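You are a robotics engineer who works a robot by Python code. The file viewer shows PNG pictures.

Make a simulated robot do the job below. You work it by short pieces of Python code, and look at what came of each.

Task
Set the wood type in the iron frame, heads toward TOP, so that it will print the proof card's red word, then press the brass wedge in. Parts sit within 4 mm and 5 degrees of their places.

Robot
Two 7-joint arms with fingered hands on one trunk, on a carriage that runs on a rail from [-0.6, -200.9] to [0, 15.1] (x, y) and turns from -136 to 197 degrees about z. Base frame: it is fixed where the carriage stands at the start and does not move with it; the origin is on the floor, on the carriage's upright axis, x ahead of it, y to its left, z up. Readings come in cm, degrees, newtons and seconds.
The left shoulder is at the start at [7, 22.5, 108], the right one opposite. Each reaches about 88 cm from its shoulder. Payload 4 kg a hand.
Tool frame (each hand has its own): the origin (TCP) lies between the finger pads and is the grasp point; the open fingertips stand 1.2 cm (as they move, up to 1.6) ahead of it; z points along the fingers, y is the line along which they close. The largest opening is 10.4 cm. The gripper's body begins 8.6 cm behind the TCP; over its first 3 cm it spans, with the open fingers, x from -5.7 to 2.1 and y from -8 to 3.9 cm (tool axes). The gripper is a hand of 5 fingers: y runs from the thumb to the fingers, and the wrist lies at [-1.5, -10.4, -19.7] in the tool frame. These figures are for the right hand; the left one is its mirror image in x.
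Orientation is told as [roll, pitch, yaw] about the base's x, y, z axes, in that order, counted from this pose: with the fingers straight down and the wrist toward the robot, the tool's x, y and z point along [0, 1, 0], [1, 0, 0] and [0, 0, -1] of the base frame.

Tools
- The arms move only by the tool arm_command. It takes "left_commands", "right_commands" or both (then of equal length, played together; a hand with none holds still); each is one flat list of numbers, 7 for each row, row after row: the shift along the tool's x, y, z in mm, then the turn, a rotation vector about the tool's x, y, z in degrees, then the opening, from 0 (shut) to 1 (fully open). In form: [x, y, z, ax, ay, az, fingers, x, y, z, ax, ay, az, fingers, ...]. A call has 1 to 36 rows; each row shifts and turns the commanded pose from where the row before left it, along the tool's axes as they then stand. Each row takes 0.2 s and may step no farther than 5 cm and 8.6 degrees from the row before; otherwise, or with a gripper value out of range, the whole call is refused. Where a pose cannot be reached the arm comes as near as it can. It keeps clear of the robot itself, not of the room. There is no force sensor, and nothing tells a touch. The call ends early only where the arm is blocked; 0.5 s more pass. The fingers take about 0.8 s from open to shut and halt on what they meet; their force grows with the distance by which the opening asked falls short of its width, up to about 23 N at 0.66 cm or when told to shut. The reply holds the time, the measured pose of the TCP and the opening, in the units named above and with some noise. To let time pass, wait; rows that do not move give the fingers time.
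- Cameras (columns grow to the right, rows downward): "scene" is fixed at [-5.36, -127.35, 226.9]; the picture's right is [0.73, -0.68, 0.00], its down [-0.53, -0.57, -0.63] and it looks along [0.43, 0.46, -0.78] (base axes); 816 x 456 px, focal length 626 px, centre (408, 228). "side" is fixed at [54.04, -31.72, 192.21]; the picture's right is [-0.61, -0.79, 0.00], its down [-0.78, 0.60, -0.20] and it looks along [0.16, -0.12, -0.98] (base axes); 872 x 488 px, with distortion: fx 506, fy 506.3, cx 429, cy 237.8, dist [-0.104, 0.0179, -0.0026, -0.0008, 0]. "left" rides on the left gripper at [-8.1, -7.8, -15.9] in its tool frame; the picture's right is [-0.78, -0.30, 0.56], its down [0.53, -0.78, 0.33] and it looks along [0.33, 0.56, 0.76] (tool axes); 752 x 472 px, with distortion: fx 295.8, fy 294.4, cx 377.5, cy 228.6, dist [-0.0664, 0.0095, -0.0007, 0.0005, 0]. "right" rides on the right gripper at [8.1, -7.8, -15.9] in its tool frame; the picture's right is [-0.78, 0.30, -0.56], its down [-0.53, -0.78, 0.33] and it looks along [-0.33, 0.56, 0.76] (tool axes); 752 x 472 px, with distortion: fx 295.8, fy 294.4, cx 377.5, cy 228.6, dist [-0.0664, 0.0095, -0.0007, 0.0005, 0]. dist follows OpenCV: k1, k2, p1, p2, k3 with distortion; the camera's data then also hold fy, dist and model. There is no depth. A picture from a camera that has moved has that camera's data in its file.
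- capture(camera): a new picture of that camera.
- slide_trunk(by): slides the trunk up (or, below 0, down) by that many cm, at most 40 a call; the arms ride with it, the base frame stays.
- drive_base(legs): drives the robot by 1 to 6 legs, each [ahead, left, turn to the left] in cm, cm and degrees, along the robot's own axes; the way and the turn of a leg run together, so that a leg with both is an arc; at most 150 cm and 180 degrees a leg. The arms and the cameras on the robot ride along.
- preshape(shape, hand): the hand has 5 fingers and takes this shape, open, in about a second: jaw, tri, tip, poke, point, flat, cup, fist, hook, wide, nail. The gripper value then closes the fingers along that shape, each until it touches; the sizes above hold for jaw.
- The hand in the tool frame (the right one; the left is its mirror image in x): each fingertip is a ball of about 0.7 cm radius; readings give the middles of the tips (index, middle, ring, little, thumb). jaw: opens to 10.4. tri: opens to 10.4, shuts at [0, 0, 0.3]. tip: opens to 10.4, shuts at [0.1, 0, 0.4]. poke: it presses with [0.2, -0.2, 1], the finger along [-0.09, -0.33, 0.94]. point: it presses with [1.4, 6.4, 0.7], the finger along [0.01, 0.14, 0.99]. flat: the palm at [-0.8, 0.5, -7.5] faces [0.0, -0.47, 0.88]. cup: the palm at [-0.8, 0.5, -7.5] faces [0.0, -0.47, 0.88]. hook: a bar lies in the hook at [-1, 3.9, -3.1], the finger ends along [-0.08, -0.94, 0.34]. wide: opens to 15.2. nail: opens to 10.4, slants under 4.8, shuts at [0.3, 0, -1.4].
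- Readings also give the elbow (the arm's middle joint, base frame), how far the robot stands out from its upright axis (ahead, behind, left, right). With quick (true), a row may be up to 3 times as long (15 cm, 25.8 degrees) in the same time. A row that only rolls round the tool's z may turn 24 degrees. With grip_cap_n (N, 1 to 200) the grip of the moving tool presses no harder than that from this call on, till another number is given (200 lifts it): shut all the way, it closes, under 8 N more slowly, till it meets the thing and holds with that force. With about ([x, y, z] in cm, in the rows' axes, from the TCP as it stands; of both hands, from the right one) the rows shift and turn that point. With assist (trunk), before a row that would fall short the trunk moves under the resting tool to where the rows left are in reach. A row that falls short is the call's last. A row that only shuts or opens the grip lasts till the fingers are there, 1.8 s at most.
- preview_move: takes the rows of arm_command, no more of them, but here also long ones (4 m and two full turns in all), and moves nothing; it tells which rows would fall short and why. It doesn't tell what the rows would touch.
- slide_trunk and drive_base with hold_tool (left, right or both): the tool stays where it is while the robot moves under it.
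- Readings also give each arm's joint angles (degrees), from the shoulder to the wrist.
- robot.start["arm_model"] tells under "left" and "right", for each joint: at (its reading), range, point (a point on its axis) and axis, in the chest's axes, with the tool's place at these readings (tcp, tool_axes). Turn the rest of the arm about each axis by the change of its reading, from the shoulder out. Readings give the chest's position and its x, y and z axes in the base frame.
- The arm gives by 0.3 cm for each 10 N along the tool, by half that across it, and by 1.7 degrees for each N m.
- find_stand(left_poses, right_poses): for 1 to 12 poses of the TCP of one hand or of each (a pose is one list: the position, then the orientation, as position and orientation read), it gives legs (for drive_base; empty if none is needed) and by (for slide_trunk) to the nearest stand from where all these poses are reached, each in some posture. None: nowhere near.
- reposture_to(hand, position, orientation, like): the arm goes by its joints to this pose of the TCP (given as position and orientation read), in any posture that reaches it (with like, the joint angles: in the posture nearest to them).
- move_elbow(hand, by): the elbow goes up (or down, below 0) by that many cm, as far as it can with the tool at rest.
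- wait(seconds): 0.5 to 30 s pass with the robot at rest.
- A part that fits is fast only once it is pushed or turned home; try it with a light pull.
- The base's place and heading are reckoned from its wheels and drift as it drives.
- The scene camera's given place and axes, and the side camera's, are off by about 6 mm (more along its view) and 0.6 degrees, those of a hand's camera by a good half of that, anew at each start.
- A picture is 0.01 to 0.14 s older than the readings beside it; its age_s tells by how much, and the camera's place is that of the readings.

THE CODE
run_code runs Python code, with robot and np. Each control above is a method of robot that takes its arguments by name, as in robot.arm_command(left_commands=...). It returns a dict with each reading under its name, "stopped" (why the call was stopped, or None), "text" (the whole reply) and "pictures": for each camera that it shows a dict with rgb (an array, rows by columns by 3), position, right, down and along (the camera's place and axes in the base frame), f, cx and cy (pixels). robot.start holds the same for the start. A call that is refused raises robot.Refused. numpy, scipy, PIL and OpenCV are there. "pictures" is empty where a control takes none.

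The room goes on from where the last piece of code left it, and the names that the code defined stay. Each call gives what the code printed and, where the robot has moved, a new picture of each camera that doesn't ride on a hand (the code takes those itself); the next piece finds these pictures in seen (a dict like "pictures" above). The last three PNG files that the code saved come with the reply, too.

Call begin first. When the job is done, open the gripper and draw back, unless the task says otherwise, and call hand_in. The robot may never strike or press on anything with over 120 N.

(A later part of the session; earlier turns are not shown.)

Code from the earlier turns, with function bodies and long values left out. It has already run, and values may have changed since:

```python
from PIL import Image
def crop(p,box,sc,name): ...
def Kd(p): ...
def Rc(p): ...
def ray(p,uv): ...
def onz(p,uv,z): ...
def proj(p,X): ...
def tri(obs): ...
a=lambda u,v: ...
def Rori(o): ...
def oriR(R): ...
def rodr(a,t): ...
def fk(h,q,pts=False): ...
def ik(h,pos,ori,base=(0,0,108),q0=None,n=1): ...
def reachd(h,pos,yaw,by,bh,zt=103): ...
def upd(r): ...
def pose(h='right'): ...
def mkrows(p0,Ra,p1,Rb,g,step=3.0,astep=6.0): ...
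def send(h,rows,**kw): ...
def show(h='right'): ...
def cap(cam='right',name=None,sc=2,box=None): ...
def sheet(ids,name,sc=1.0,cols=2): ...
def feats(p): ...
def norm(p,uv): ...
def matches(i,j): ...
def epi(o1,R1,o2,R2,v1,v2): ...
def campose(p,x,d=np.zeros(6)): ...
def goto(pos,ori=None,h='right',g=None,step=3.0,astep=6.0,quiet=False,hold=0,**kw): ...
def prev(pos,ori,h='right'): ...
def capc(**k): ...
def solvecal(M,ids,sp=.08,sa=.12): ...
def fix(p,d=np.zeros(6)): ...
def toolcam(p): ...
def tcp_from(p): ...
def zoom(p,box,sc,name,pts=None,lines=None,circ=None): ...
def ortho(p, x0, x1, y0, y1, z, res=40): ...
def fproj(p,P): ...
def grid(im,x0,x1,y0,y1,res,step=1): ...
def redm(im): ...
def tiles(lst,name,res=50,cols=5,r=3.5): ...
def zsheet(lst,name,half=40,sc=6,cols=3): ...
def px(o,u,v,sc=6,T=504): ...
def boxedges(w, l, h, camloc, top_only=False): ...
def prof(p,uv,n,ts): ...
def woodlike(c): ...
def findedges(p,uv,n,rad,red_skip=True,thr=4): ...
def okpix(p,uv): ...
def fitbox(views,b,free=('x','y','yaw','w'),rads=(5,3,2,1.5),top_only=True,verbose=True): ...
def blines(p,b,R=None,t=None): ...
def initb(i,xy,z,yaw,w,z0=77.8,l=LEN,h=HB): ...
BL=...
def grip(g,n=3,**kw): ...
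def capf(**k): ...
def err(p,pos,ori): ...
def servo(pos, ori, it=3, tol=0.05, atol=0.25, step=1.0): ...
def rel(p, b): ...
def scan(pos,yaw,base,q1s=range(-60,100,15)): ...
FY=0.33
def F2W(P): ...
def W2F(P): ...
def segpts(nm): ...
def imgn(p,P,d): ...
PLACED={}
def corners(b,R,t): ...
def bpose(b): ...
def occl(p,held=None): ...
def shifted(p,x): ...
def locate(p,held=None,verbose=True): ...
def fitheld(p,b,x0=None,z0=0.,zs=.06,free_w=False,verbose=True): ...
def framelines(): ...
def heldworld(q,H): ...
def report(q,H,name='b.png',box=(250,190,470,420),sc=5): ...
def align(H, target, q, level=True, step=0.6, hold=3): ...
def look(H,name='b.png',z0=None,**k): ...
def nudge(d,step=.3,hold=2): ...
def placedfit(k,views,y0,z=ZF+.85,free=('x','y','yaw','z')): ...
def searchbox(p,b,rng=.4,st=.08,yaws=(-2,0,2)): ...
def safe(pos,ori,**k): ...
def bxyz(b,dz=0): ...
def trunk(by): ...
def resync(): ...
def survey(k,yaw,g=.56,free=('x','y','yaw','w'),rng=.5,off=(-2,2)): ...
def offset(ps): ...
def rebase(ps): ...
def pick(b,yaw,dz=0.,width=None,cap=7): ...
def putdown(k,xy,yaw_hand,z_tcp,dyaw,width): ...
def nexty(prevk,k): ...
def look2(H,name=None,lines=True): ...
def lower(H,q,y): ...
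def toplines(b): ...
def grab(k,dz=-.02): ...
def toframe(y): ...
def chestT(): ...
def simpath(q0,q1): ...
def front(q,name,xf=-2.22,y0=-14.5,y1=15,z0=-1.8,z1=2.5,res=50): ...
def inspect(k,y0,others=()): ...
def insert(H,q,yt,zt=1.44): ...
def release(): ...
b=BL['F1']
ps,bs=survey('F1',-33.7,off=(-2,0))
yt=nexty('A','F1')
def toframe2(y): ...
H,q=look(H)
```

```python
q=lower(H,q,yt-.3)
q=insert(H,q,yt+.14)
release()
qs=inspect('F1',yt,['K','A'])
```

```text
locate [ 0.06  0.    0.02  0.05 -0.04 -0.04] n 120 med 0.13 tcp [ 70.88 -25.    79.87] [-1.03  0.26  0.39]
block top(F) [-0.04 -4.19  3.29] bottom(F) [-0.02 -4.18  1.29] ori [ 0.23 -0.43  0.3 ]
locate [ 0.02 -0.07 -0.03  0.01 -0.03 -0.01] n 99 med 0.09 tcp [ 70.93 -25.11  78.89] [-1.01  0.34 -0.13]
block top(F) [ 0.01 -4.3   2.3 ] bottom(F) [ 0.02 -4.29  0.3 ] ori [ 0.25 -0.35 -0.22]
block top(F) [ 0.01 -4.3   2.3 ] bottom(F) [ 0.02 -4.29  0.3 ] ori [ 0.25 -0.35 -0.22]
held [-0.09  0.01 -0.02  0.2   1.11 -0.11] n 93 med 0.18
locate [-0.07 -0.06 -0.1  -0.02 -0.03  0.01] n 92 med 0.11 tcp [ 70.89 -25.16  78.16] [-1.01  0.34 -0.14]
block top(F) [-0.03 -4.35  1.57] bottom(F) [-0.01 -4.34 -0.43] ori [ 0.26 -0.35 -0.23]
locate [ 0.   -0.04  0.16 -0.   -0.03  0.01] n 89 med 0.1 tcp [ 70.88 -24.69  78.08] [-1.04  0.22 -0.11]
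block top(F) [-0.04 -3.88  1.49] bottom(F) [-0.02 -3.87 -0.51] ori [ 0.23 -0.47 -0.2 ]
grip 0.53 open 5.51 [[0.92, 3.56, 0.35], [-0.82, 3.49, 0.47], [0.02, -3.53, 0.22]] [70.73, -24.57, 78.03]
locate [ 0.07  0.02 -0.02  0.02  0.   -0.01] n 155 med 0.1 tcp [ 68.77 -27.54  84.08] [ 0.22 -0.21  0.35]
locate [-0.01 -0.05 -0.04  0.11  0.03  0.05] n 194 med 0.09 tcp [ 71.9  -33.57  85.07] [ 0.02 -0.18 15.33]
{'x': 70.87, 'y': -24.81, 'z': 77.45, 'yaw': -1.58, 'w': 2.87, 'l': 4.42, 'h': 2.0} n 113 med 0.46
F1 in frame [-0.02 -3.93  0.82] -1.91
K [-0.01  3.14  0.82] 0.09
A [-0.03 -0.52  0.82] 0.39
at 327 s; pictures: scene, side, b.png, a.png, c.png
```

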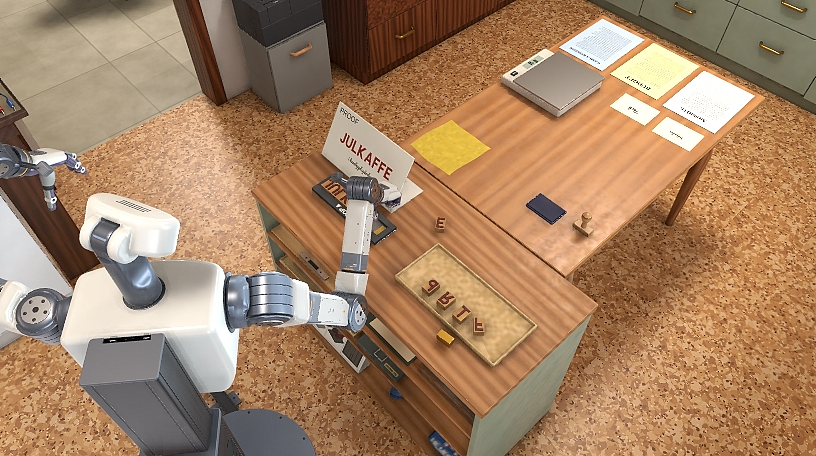

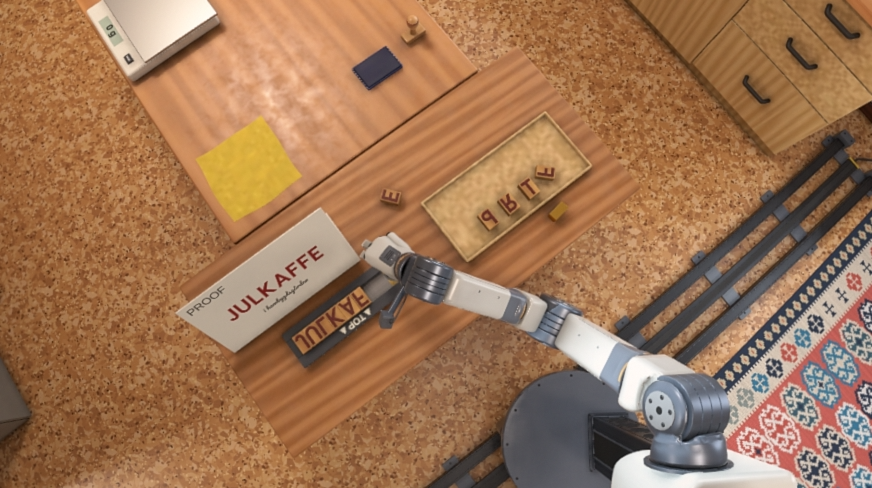

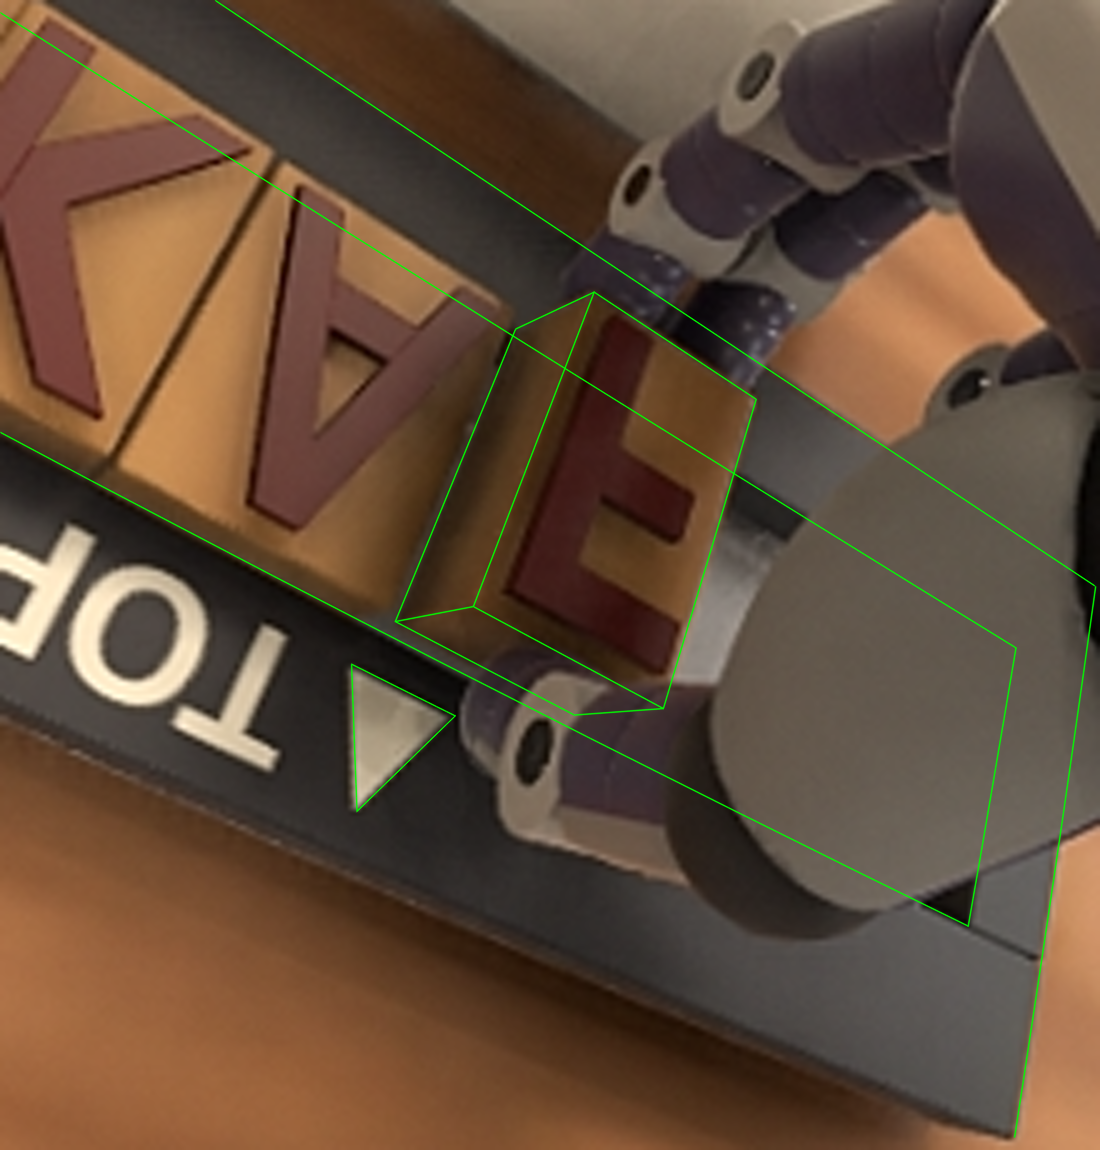

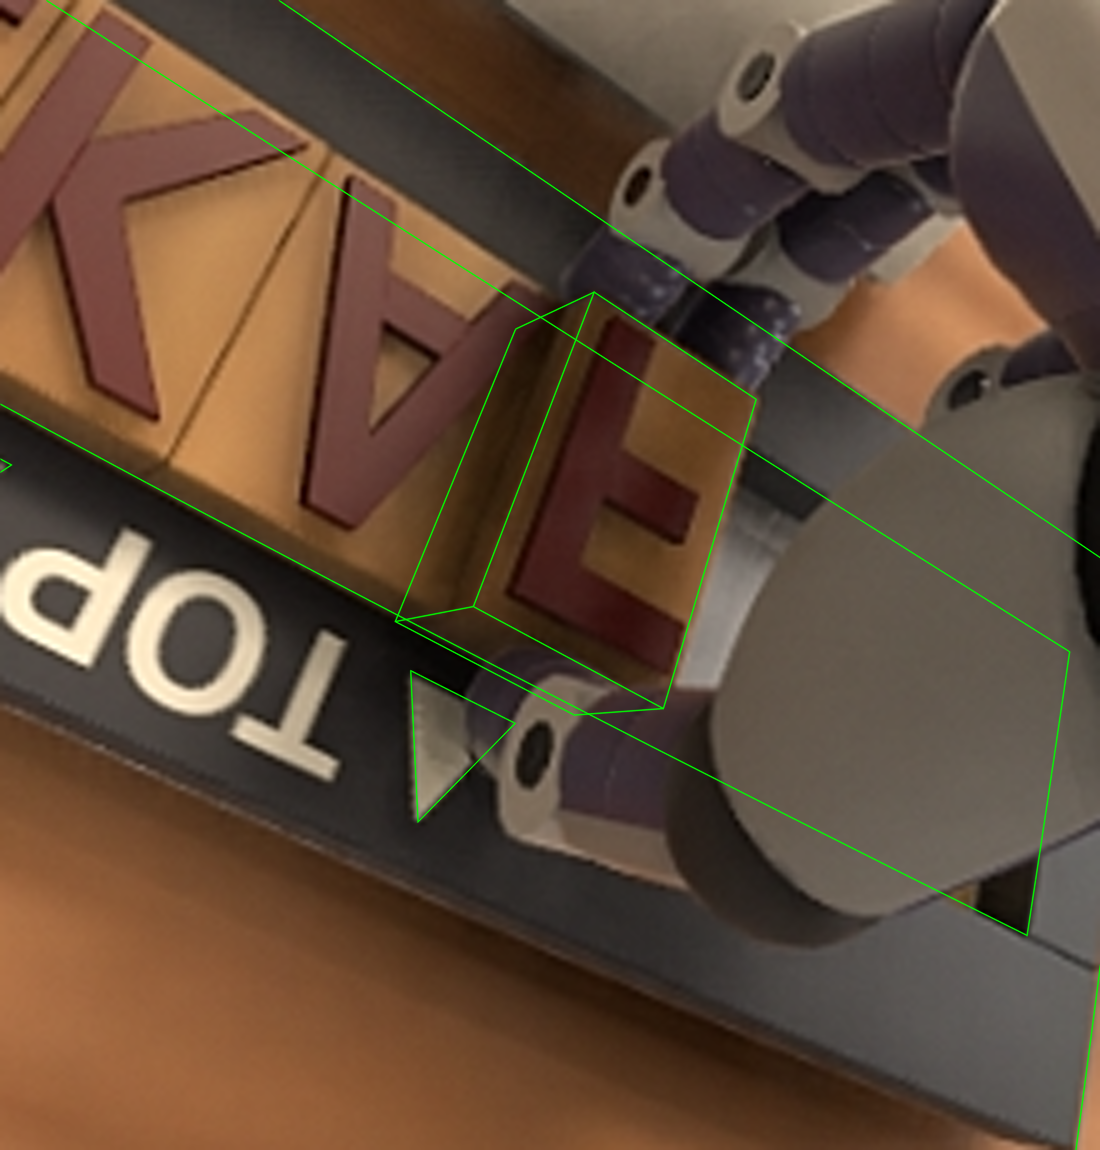

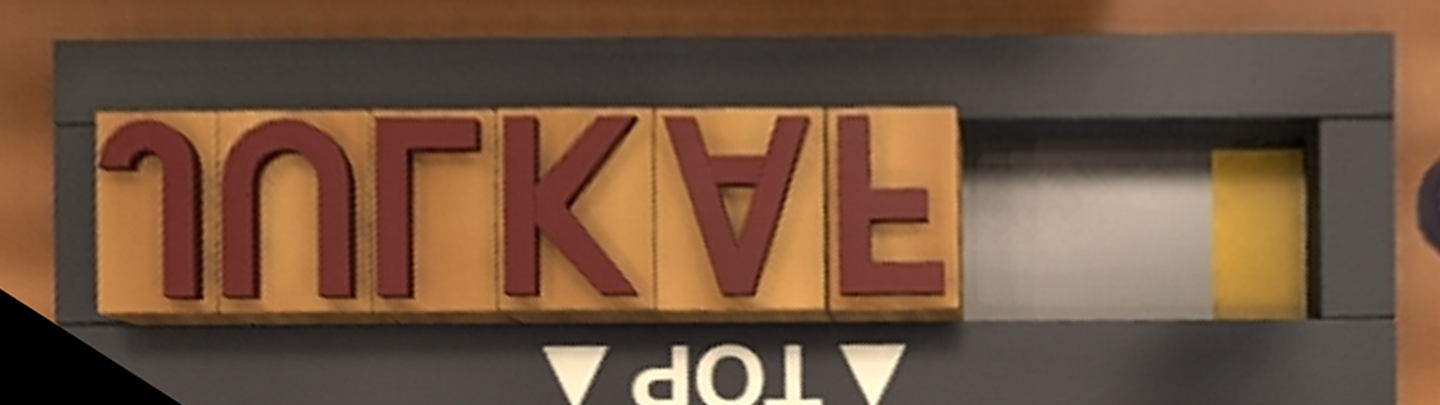

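```python
PLACED['F1'].update(y=-24.86,yaw=FY)
b=BL['F2'];b.update(l=4.42,z=77.52)
safe([71,-58,86],[0,0,30],g=.53)
ps,bs=survey('F2',44,g=.53,off=(-2,0))
BL['T']=dict(x=67.8,y=-71.6,z=77.52,yaw=180,w=3.3,l=4.42,h=2.)
Image.fromarray(grid(ortho(ps[0],62,76,-83,-67,77.52,50),62,76,-83,-67,50)).save('a.png')
```

```text
right [70.92, -57.87, 85.96] [0.1, -0.1, 30.2] open 5.51 q [-5.7, 32.9, 56.1, 106.8, 40.0, -92.4, -14.0] el [36.73, -69.02, 87.57]
right [69.64, -78.99, 84.41] [0.2, -0.2, 44.2] open 5.51 q [-21.0, 40.4, 83.2, 80.1, 60.9, -95.4, -53.8] el [35.32, -77.01, 91.82]
right [68.33, -77.47, 80.92] [0.2, -0.1, 44.2] open 5.51 q [-20.3, 35.1, 81.0, 83.4, 59.8, -92.7, -54.4] el [33.48, -75.8, 89.81]
{'x': 68.4, 'y': -77.55, 'z': 77.52, 'yaw': 44.17, 'w': 2.89, 'l': 4.42, 'h': 2.0} n 108 med 0.27
{'x': 68.34, 'y': -77.5, 'z': 77.52, 'yaw': 44.16, 'w': 2.87, 'l': 4.42, 'h': 2.0} n 109 med 0.27
at 332 s; pictures: scene, side, b.png, a.png
```

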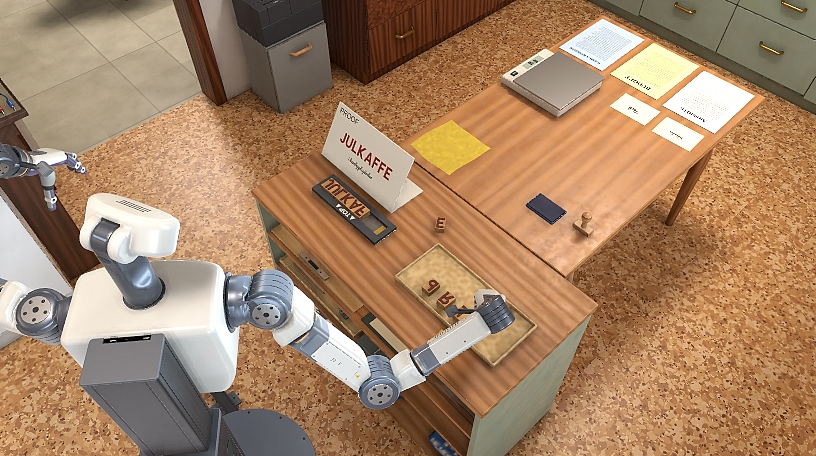

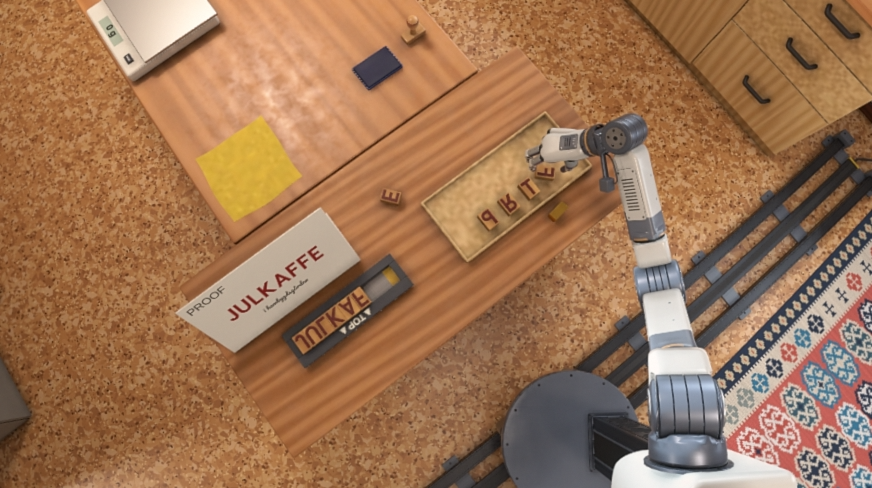

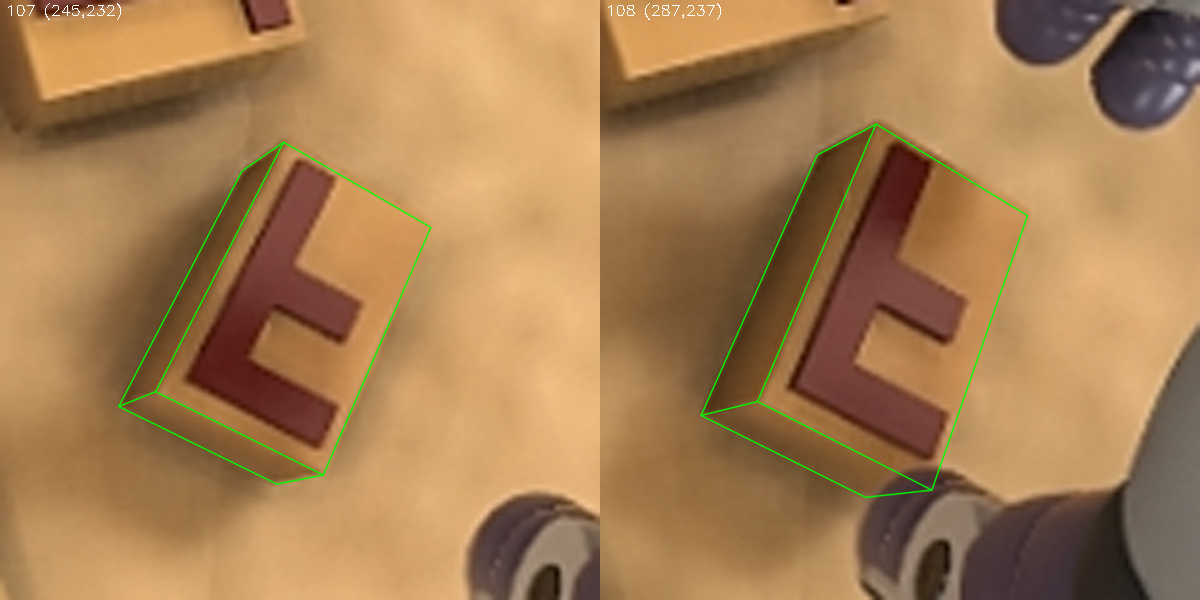

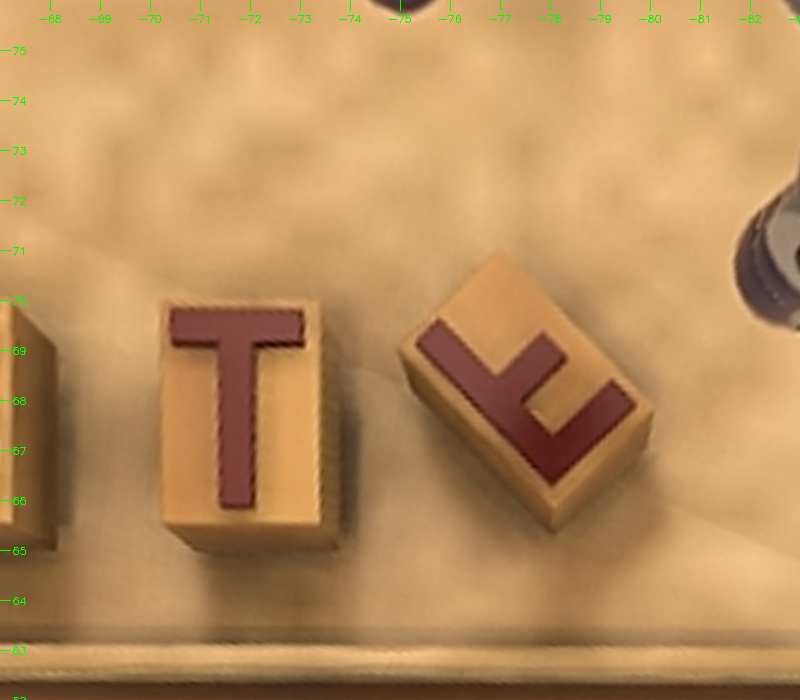

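```python
rebase(ps);BL['F2']['w']=2.87;grip(.51,n=2)
H=grab('F2',dz=-.05)
safe([71,-60,85],[0,0,30]);safe([71,-45,85],[0,0,12])
yt=nexty('F1','F2');print(yt)
toframe2(yt-.4)
H,q=look(H)
```

```text
rebase [ 0.02 -0.02 -0.12] [ 0.13 -0.04  0.11]
grip 0.51 open 5.4 [[0.9, 3.32, 0.41], [-0.85, 3.39, 0.41], [0.0, -3.47, 0.29]] [68.34, -77.47, 80.95]
at grasp [-0.13 -0.01 -0.01] [-0.18  0.06 -0.23]
grip 0.44854368932038835 open 4.7 [[0.94, 3.1, 0.38], [-0.92, 3.04, 0.43], [0.02, -3.12, 0.24]] [68.18, -77.47, 77.29]
grip 0.0 open 4.04 [[0.91, 2.76, 0.31], [-0.92, 2.79, 0.34], [0.05, -2.83, 0.25]] [68.19, -77.47, 77.29]
opening 4.06
z0 -0.12228229137171809
held [ 0.06 -0.07 -0.11 -0.48  0.84 -0.45] n 101 med 0.18
right [71.01, -59.92, 85.05] [-0.1, 0.0, 30.0] open 4.09 q [-6.8, 32.0, 58.7, 105.2, 40.5, -91.4, -17.2] el [36.18, -69.52, 87.02]
right [70.96, -44.8, 85.15] [0.0, -0.1, 12.1] open 4.04 q [8.3, 26.6, 32.1, 110.3, 12.1, -94.2, 13.8] el [38.3, -60.87, 85.46]
-6.849937887156425
right [70.56, -30.21, 84.07] [0.1, -0.1, 0.6] open 4.06 q [25.4, 17.5, 11.2, 97.7, -10.8, -95.9, 33.0] el [39.7, -49.5, 86.52]
right [70.67, -28.12, 80.22] [0.2, -0.2, 0.6] open 4.06 q [24.6, 15.4, 9.5, 92.4, -12.7, -89.7, 36.1] el [38.59, -49.14, 86.29]
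held [ 0.07 -0.07 -0.11  0.79  1.96  0.43] n 99 med 0.17
locate [-0.04  0.02 -0.03 -0.01  0.02  0.01] n 112 med 0.12 tcp [ 70.7  -28.11  80.32] [ 0.2  -0.25  0.57]
block top(F) [-0.29 -7.15  3.8 ] bottom(F) [-0.31 -7.08  1.8 ] ori [ 2.16  0.55 -0.18]
at 346 s; pictures: scene, side, a.png, b.png
```

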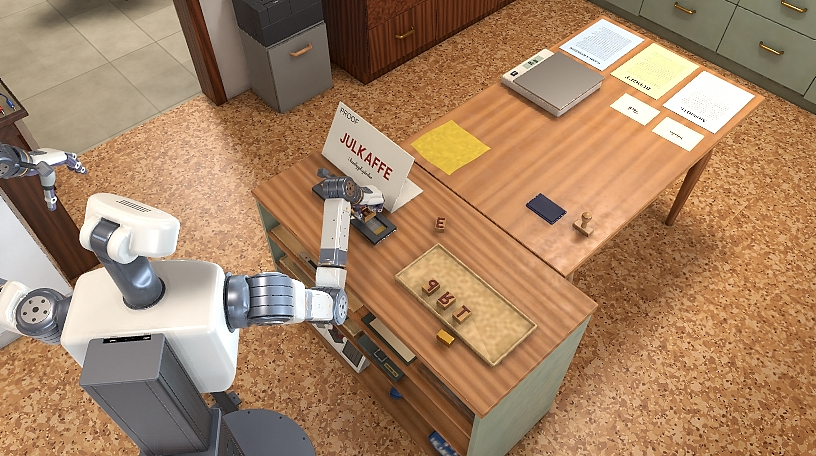

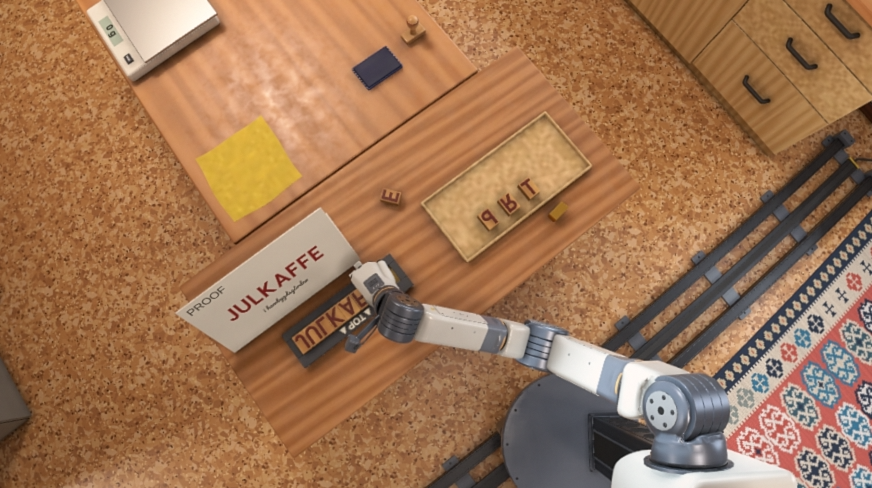

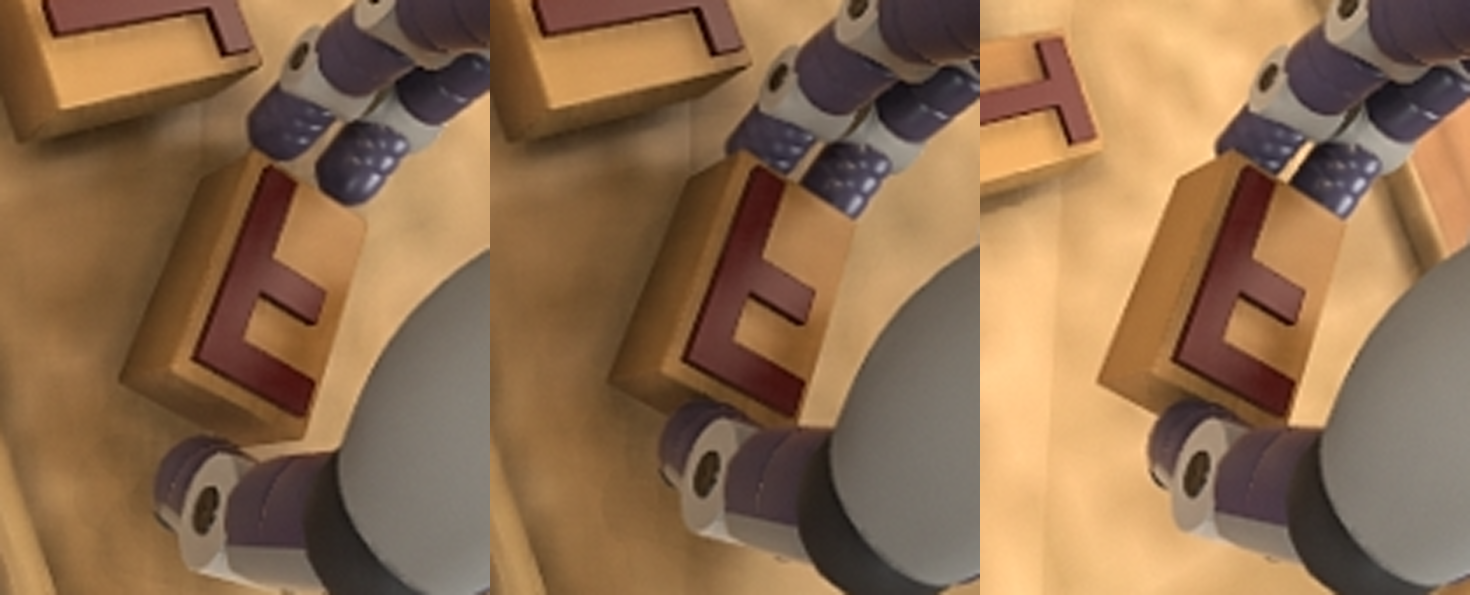

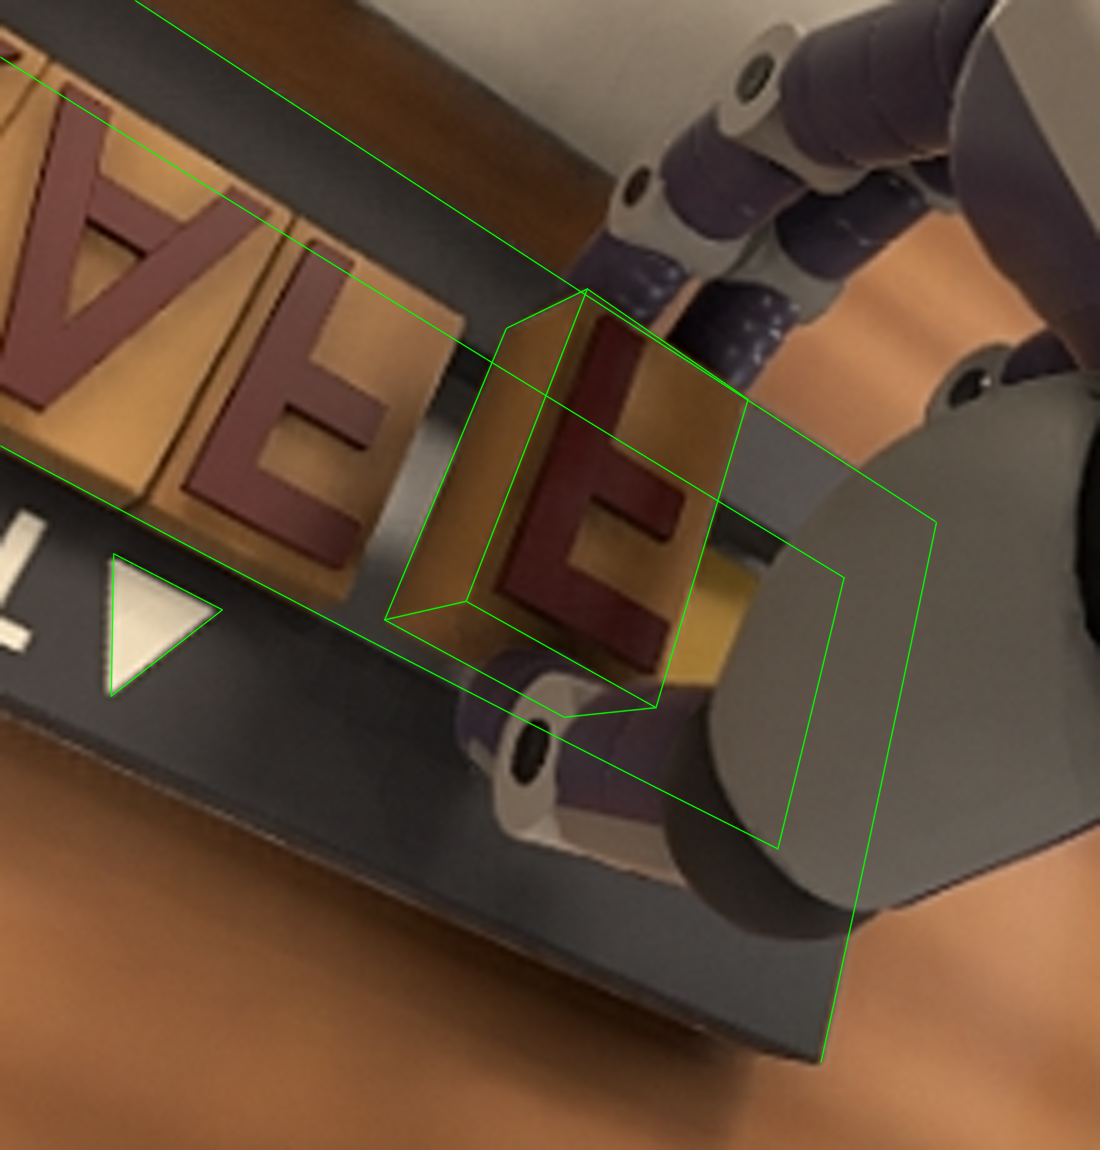

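```python
q=lower(H,q,yt-.3)
q=insert(H,q,yt+.14)
release()
qs=inspect('F2',yt,['A','F1'])
```

```text
locate [ 0.01 -0.05 -0.05 -0.03  0.02 -0.03] n 107 med 0.14 tcp [ 71.13 -28.17  79.76] [-1.54 -0.62  0.58]
block top(F) [ 0.14 -7.21  3.24] bottom(F) [ 0.13 -7.2   1.24] ori [ 0.43  0.17 -0.19]
locate [ 0.01 -0.14  0.05  0.02 -0.01 -0.04] n 102 med 0.12 tcp [ 71.04 -28.08  78.69] [-1.52 -0.56  0.61]
block top(F) [ 0.05 -7.13  2.17] bottom(F) [ 0.05 -7.11  0.17] ori [ 0.44  0.23 -0.15]
locate [-0.05  0.01 -0.09  0.01 -0.   -0.02] n 99 med 0.08 tcp [ 70.97 -28.17  78.69] [-1.54 -0.59  0.58]
block top(F) [-0.01 -7.21  2.17] bottom(F) [-0.02 -7.2   0.17] ori [ 0.42  0.2  -0.19]
block top(F) [-0.01 -7.21  2.17] bottom(F) [-0.02 -7.2   0.17] ori [ 0.42  0.2  -0.19]
held [ 0.02 -0.07 -0.11  0.02  1.42 -0.3 ] n 96 med 0.24
locate [ 0.03 -0.03  0.11 -0.   -0.01 -0.01] n 102 med 0.11 tcp [ 70.97 -28.16  78.1 ] [-1.53 -0.59  0.6 ]
block top(F) [-0.02 -7.21  1.58] bottom(F) [-0.02 -7.19 -0.42] ori [ 0.43  0.2  -0.17]
locate [-0.08 -0.03  0.17 -0.03  0.01 -0.04] n 97 med 0.14 tcp [ 70.95 -27.74  78.09] [-1.51 -0.59  0.64]
block top(F) [-0.03 -6.79  1.57] bottom(F) [-0.04 -6.77 -0.43] ori [ 0.45  0.19 -0.13]
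grip 0.53 open 5.55 [[0.98, 3.48, 0.4], [-0.89, 3.49, 0.36], [-0.01, -3.6, 0.39]] [71.0, -27.8, 78.09]
locate [ 0.09 -0.05  0.06 -0.    0.    0.05] n 166 med 0.09 tcp [ 68.97 -30.76  84.08] [0.08 0.07 0.09]
locate [-0.05  0.01 -0.03  0.15  0.02 -0.01] n 177 med 0.1 tcp [ 71.86 -36.54  85.08] [ 0.04 -0.2  15.37]
{'x': 70.91, 'y': -27.84, 'z': 77.45, 'yaw': 0.74, 'w': 2.87, 'l': 4.42, 'h': 2.0} n 115 med 0.33
F2 in frame [ 0.   -6.96  0.82] 0.41
A [-0.03 -0.52  0.82] 0.38
F1 [-0.04 -3.92  0.82] 1.12
at 356 s; pictures: scene, side, b.png, a.png, c.png
```

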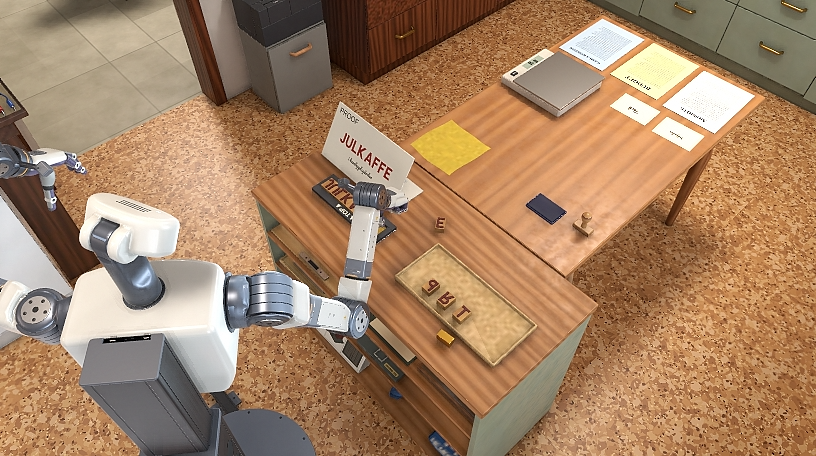

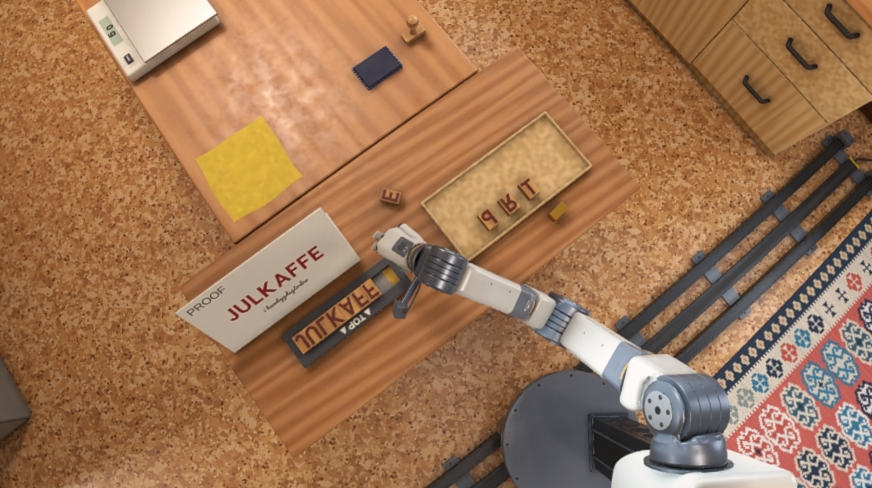

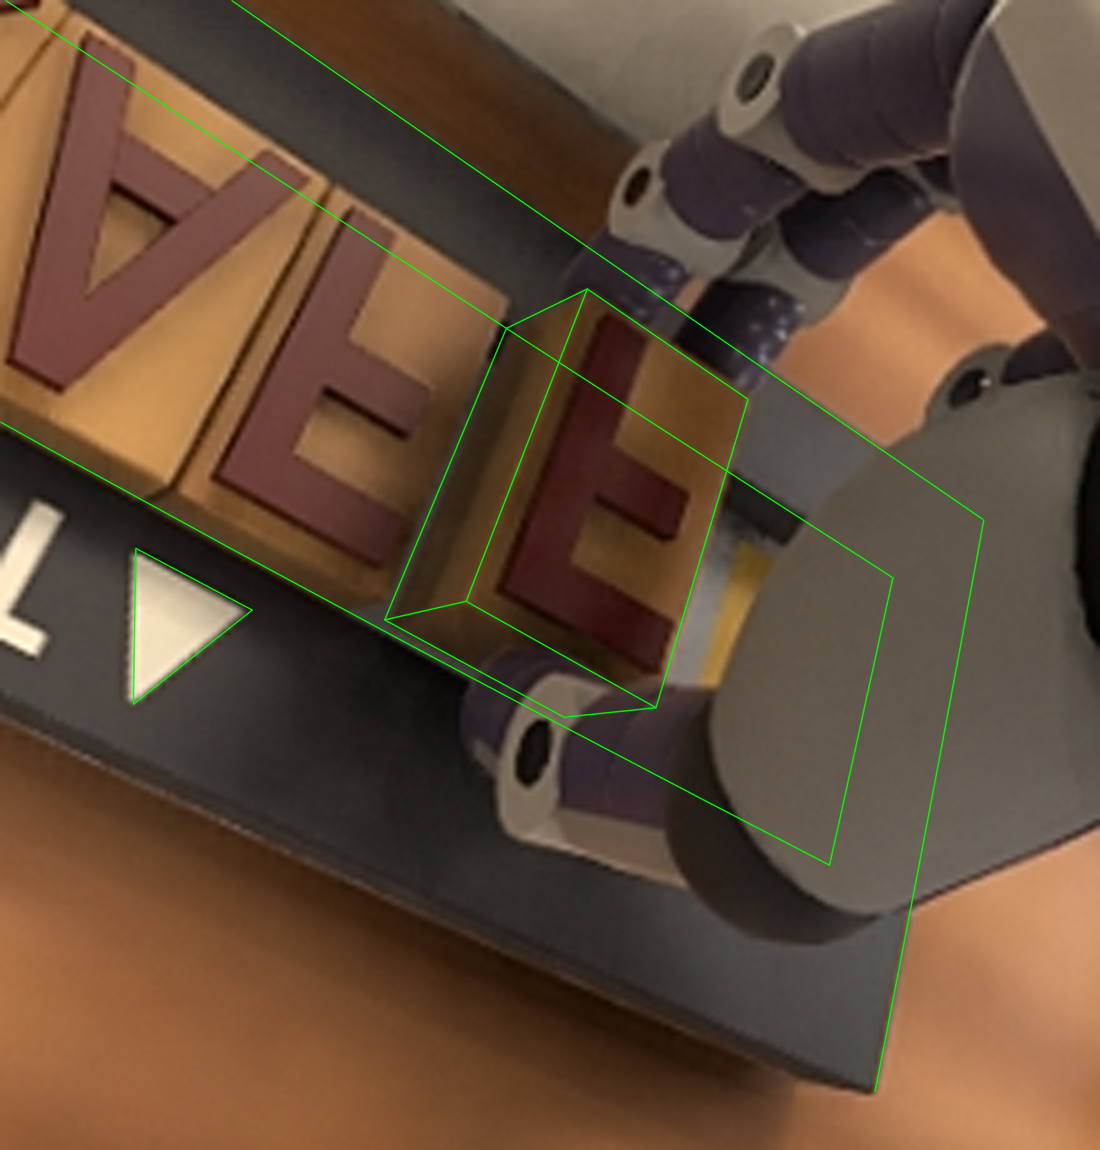

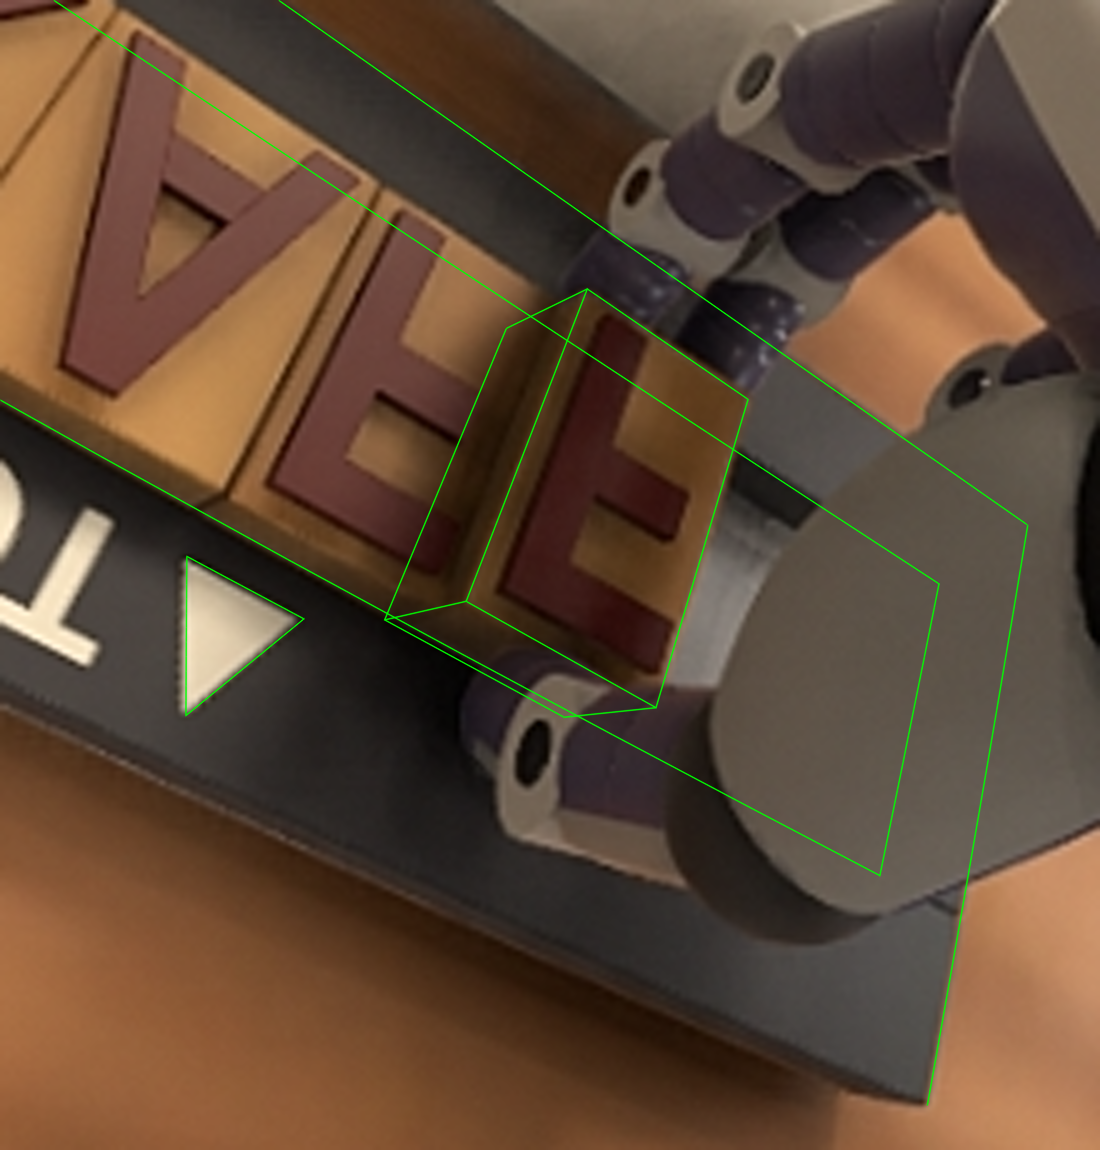

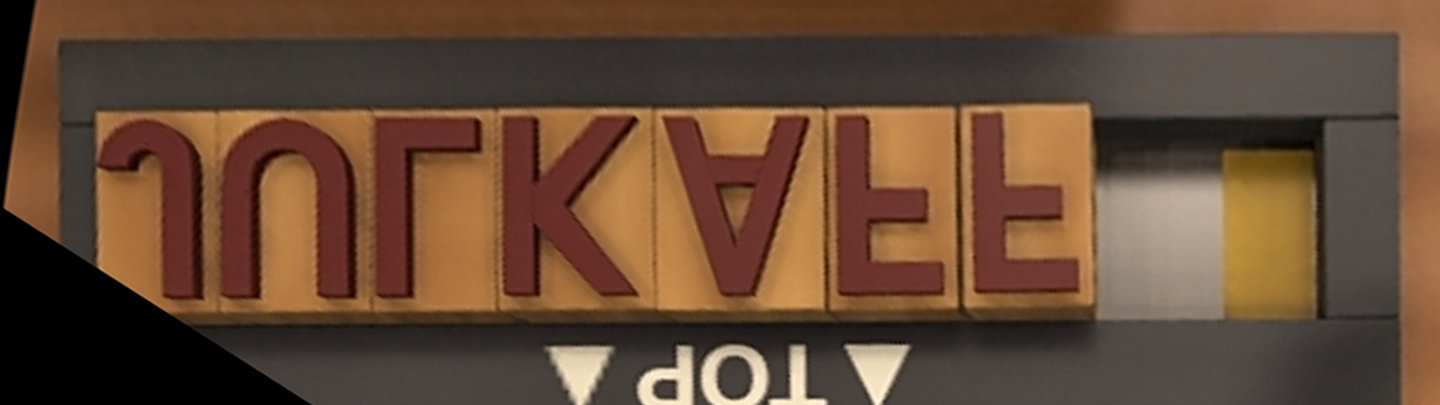

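```python
b=BL['E'];b.update(l=4.42,z=76.87)
safe([74,-48,86],[0,0,30],g=.56)
ps,bs=survey('E',38,g=.56,off=(-2,0))
```

```text
right [73.75, -48.22, 85.89] [0.0, -0.3, 30.2] open 5.74 q [7.0, 33.0, 39.7, 102.3, 30.1, -90.4, -6.7] el [40.78, -63.92, 87.53]
right [87.15, -46.22, 84.06] [0.0, 0.1, 37.8] open 5.74 q [30.3, 44.0, 25.9, 60.4, 35.4, -74.8, -25.3] el [49.5, -59.69, 95.35]
right [86.06, -44.84, 80.35] [0.0, 0.0, 37.8] open 5.74 q [27.2, 40.8, 26.0, 61.3, 34.5, -71.2, -24.6] el [48.09, -59.2, 93.54]
{'x': 86.1, 'y': -44.59, 'z': 76.87, 'yaw': 37.94, 'w': 2.86, 'l': 4.42, 'h': 2.0} n 107 med 0.19
{'x': 86.11, 'y': -44.57, 'z': 76.87, 'yaw': 38.3, 'w': 2.86, 'l': 4.42, 'h': 2.0} n 98 med 0.16
at 360 s; pictures: scene, side, b.png
```

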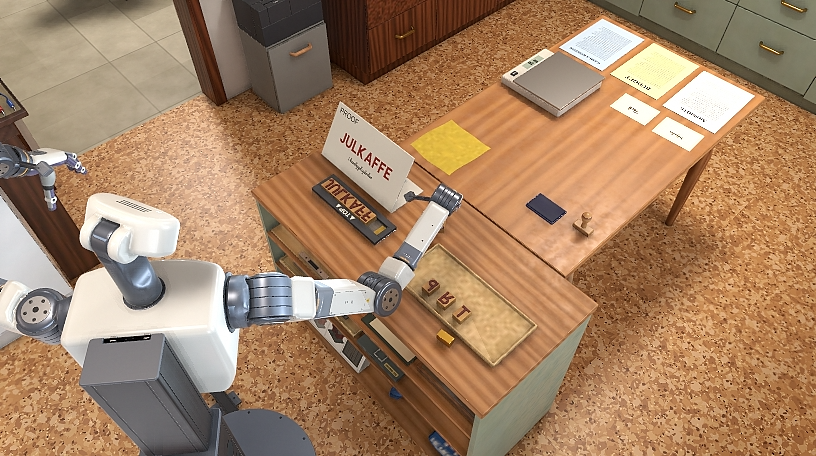

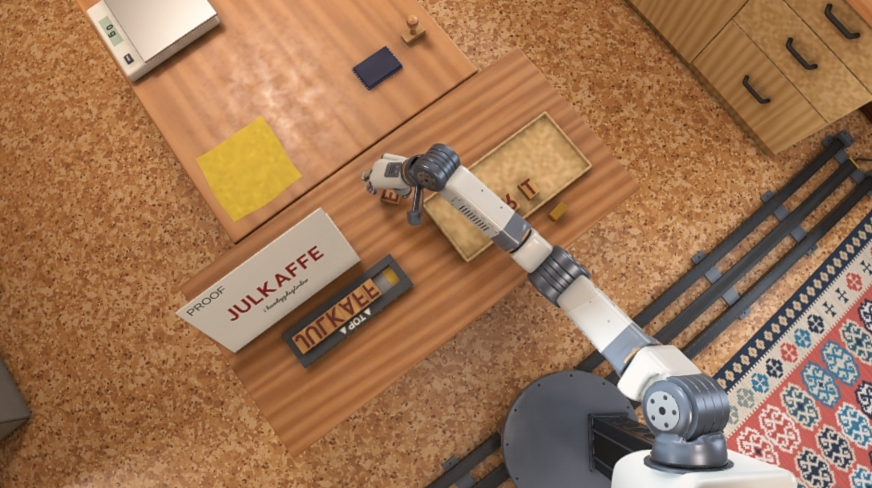

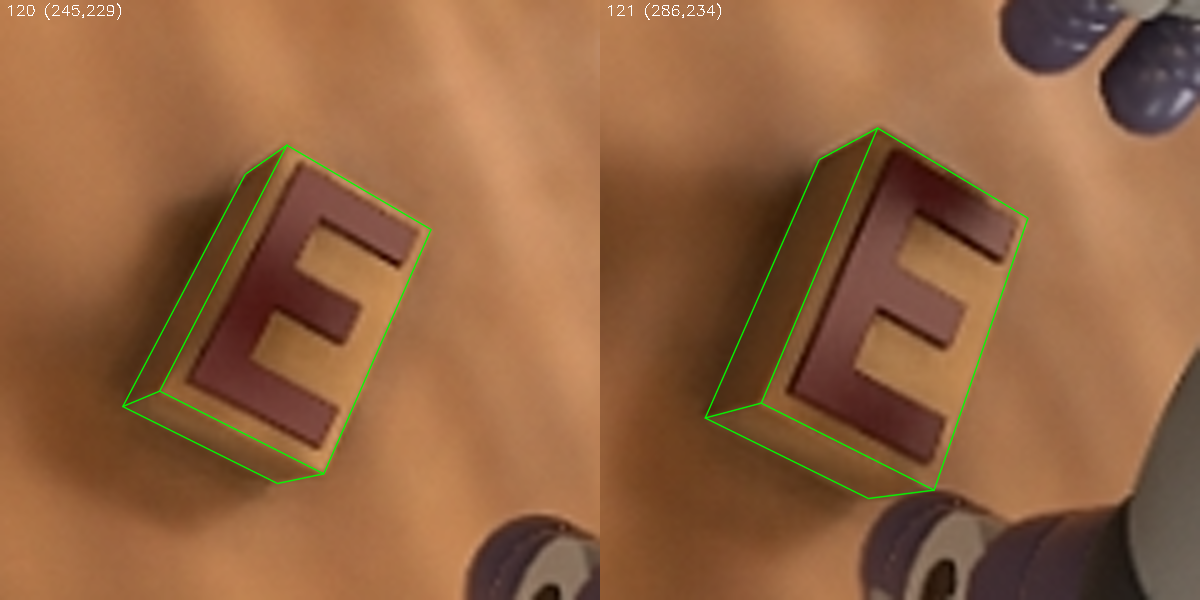

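```python
rebase(ps)
H=grab('E',dz=-.03)
safe([72,-46,85],[0,0,15])
yt=nexty('F2','E');print(yt)
toframe2(yt-.4)
H,q=look(H)
```

```text
rebase [-0.15 -0.06  0.03] [ 0.06 -0.07 -0.07]
at grasp [-0.04 -0.01 -0.15] [-0.12  0.04  0.02]
grip 0.44854368932038835 open 4.63 [[0.85, 3.03, 0.42], [-0.89, 3.08, 0.43], [0.04, -3.13, 0.2]] [85.99, -44.54, 76.9]
grip 0.0 open 4.06 [[0.87, 2.73, 0.43], [-0.74, 2.69, 0.42], [0.01, -2.94, 0.3]] [85.99, -44.55, 76.88]
opening 4.06
z0 -0.06537715293016788
held [ 0.08 -0.06 -0.08 -0.53 -0.01  0.2 ] n 99 med 0.15
right [72.23, -45.96, 85.19] [0.1, -0.1, 15.2] open 4.06 q [7.6, 28.7, 34.2, 108.0, 16.3, -92.5, 10.2] el [39.21, -61.79, 86.04]
-9.82186081383608
right [70.92, -33.08, 83.92] [-0.2, 0.1, 0.5] open 3.88 q [22.4, 19.6, 14.0, 100.1, -8.0, -95.9, 31.5] el [39.85, -51.85, 86.52]
right [70.8, -31.13, 80.01] [-0.1, 0.1, 0.6] open 3.95 q [21.4, 17.3, 12.2, 95.4, -10.0, -90.1, 34.3] el [38.72, -51.69, 85.8]
held [ 0.02 -0.03 -0.08  0.68  1.64  0.5 ] n 91 med 0.16
locate [ 0.07  0.02  0.07  0.03 -0.   -0.  ] n 127 med 0.12 tcp [ 70.89 -31.12  80.16] [0.05 0.19 0.74]
block top(F) [ -0.07 -10.22   3.61] bottom(F) [ -0.1  -10.16   1.61] ori [ 1.68  0.87 -0.09]
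at 372 s; pictures: scene, side, a.png, b.png
```

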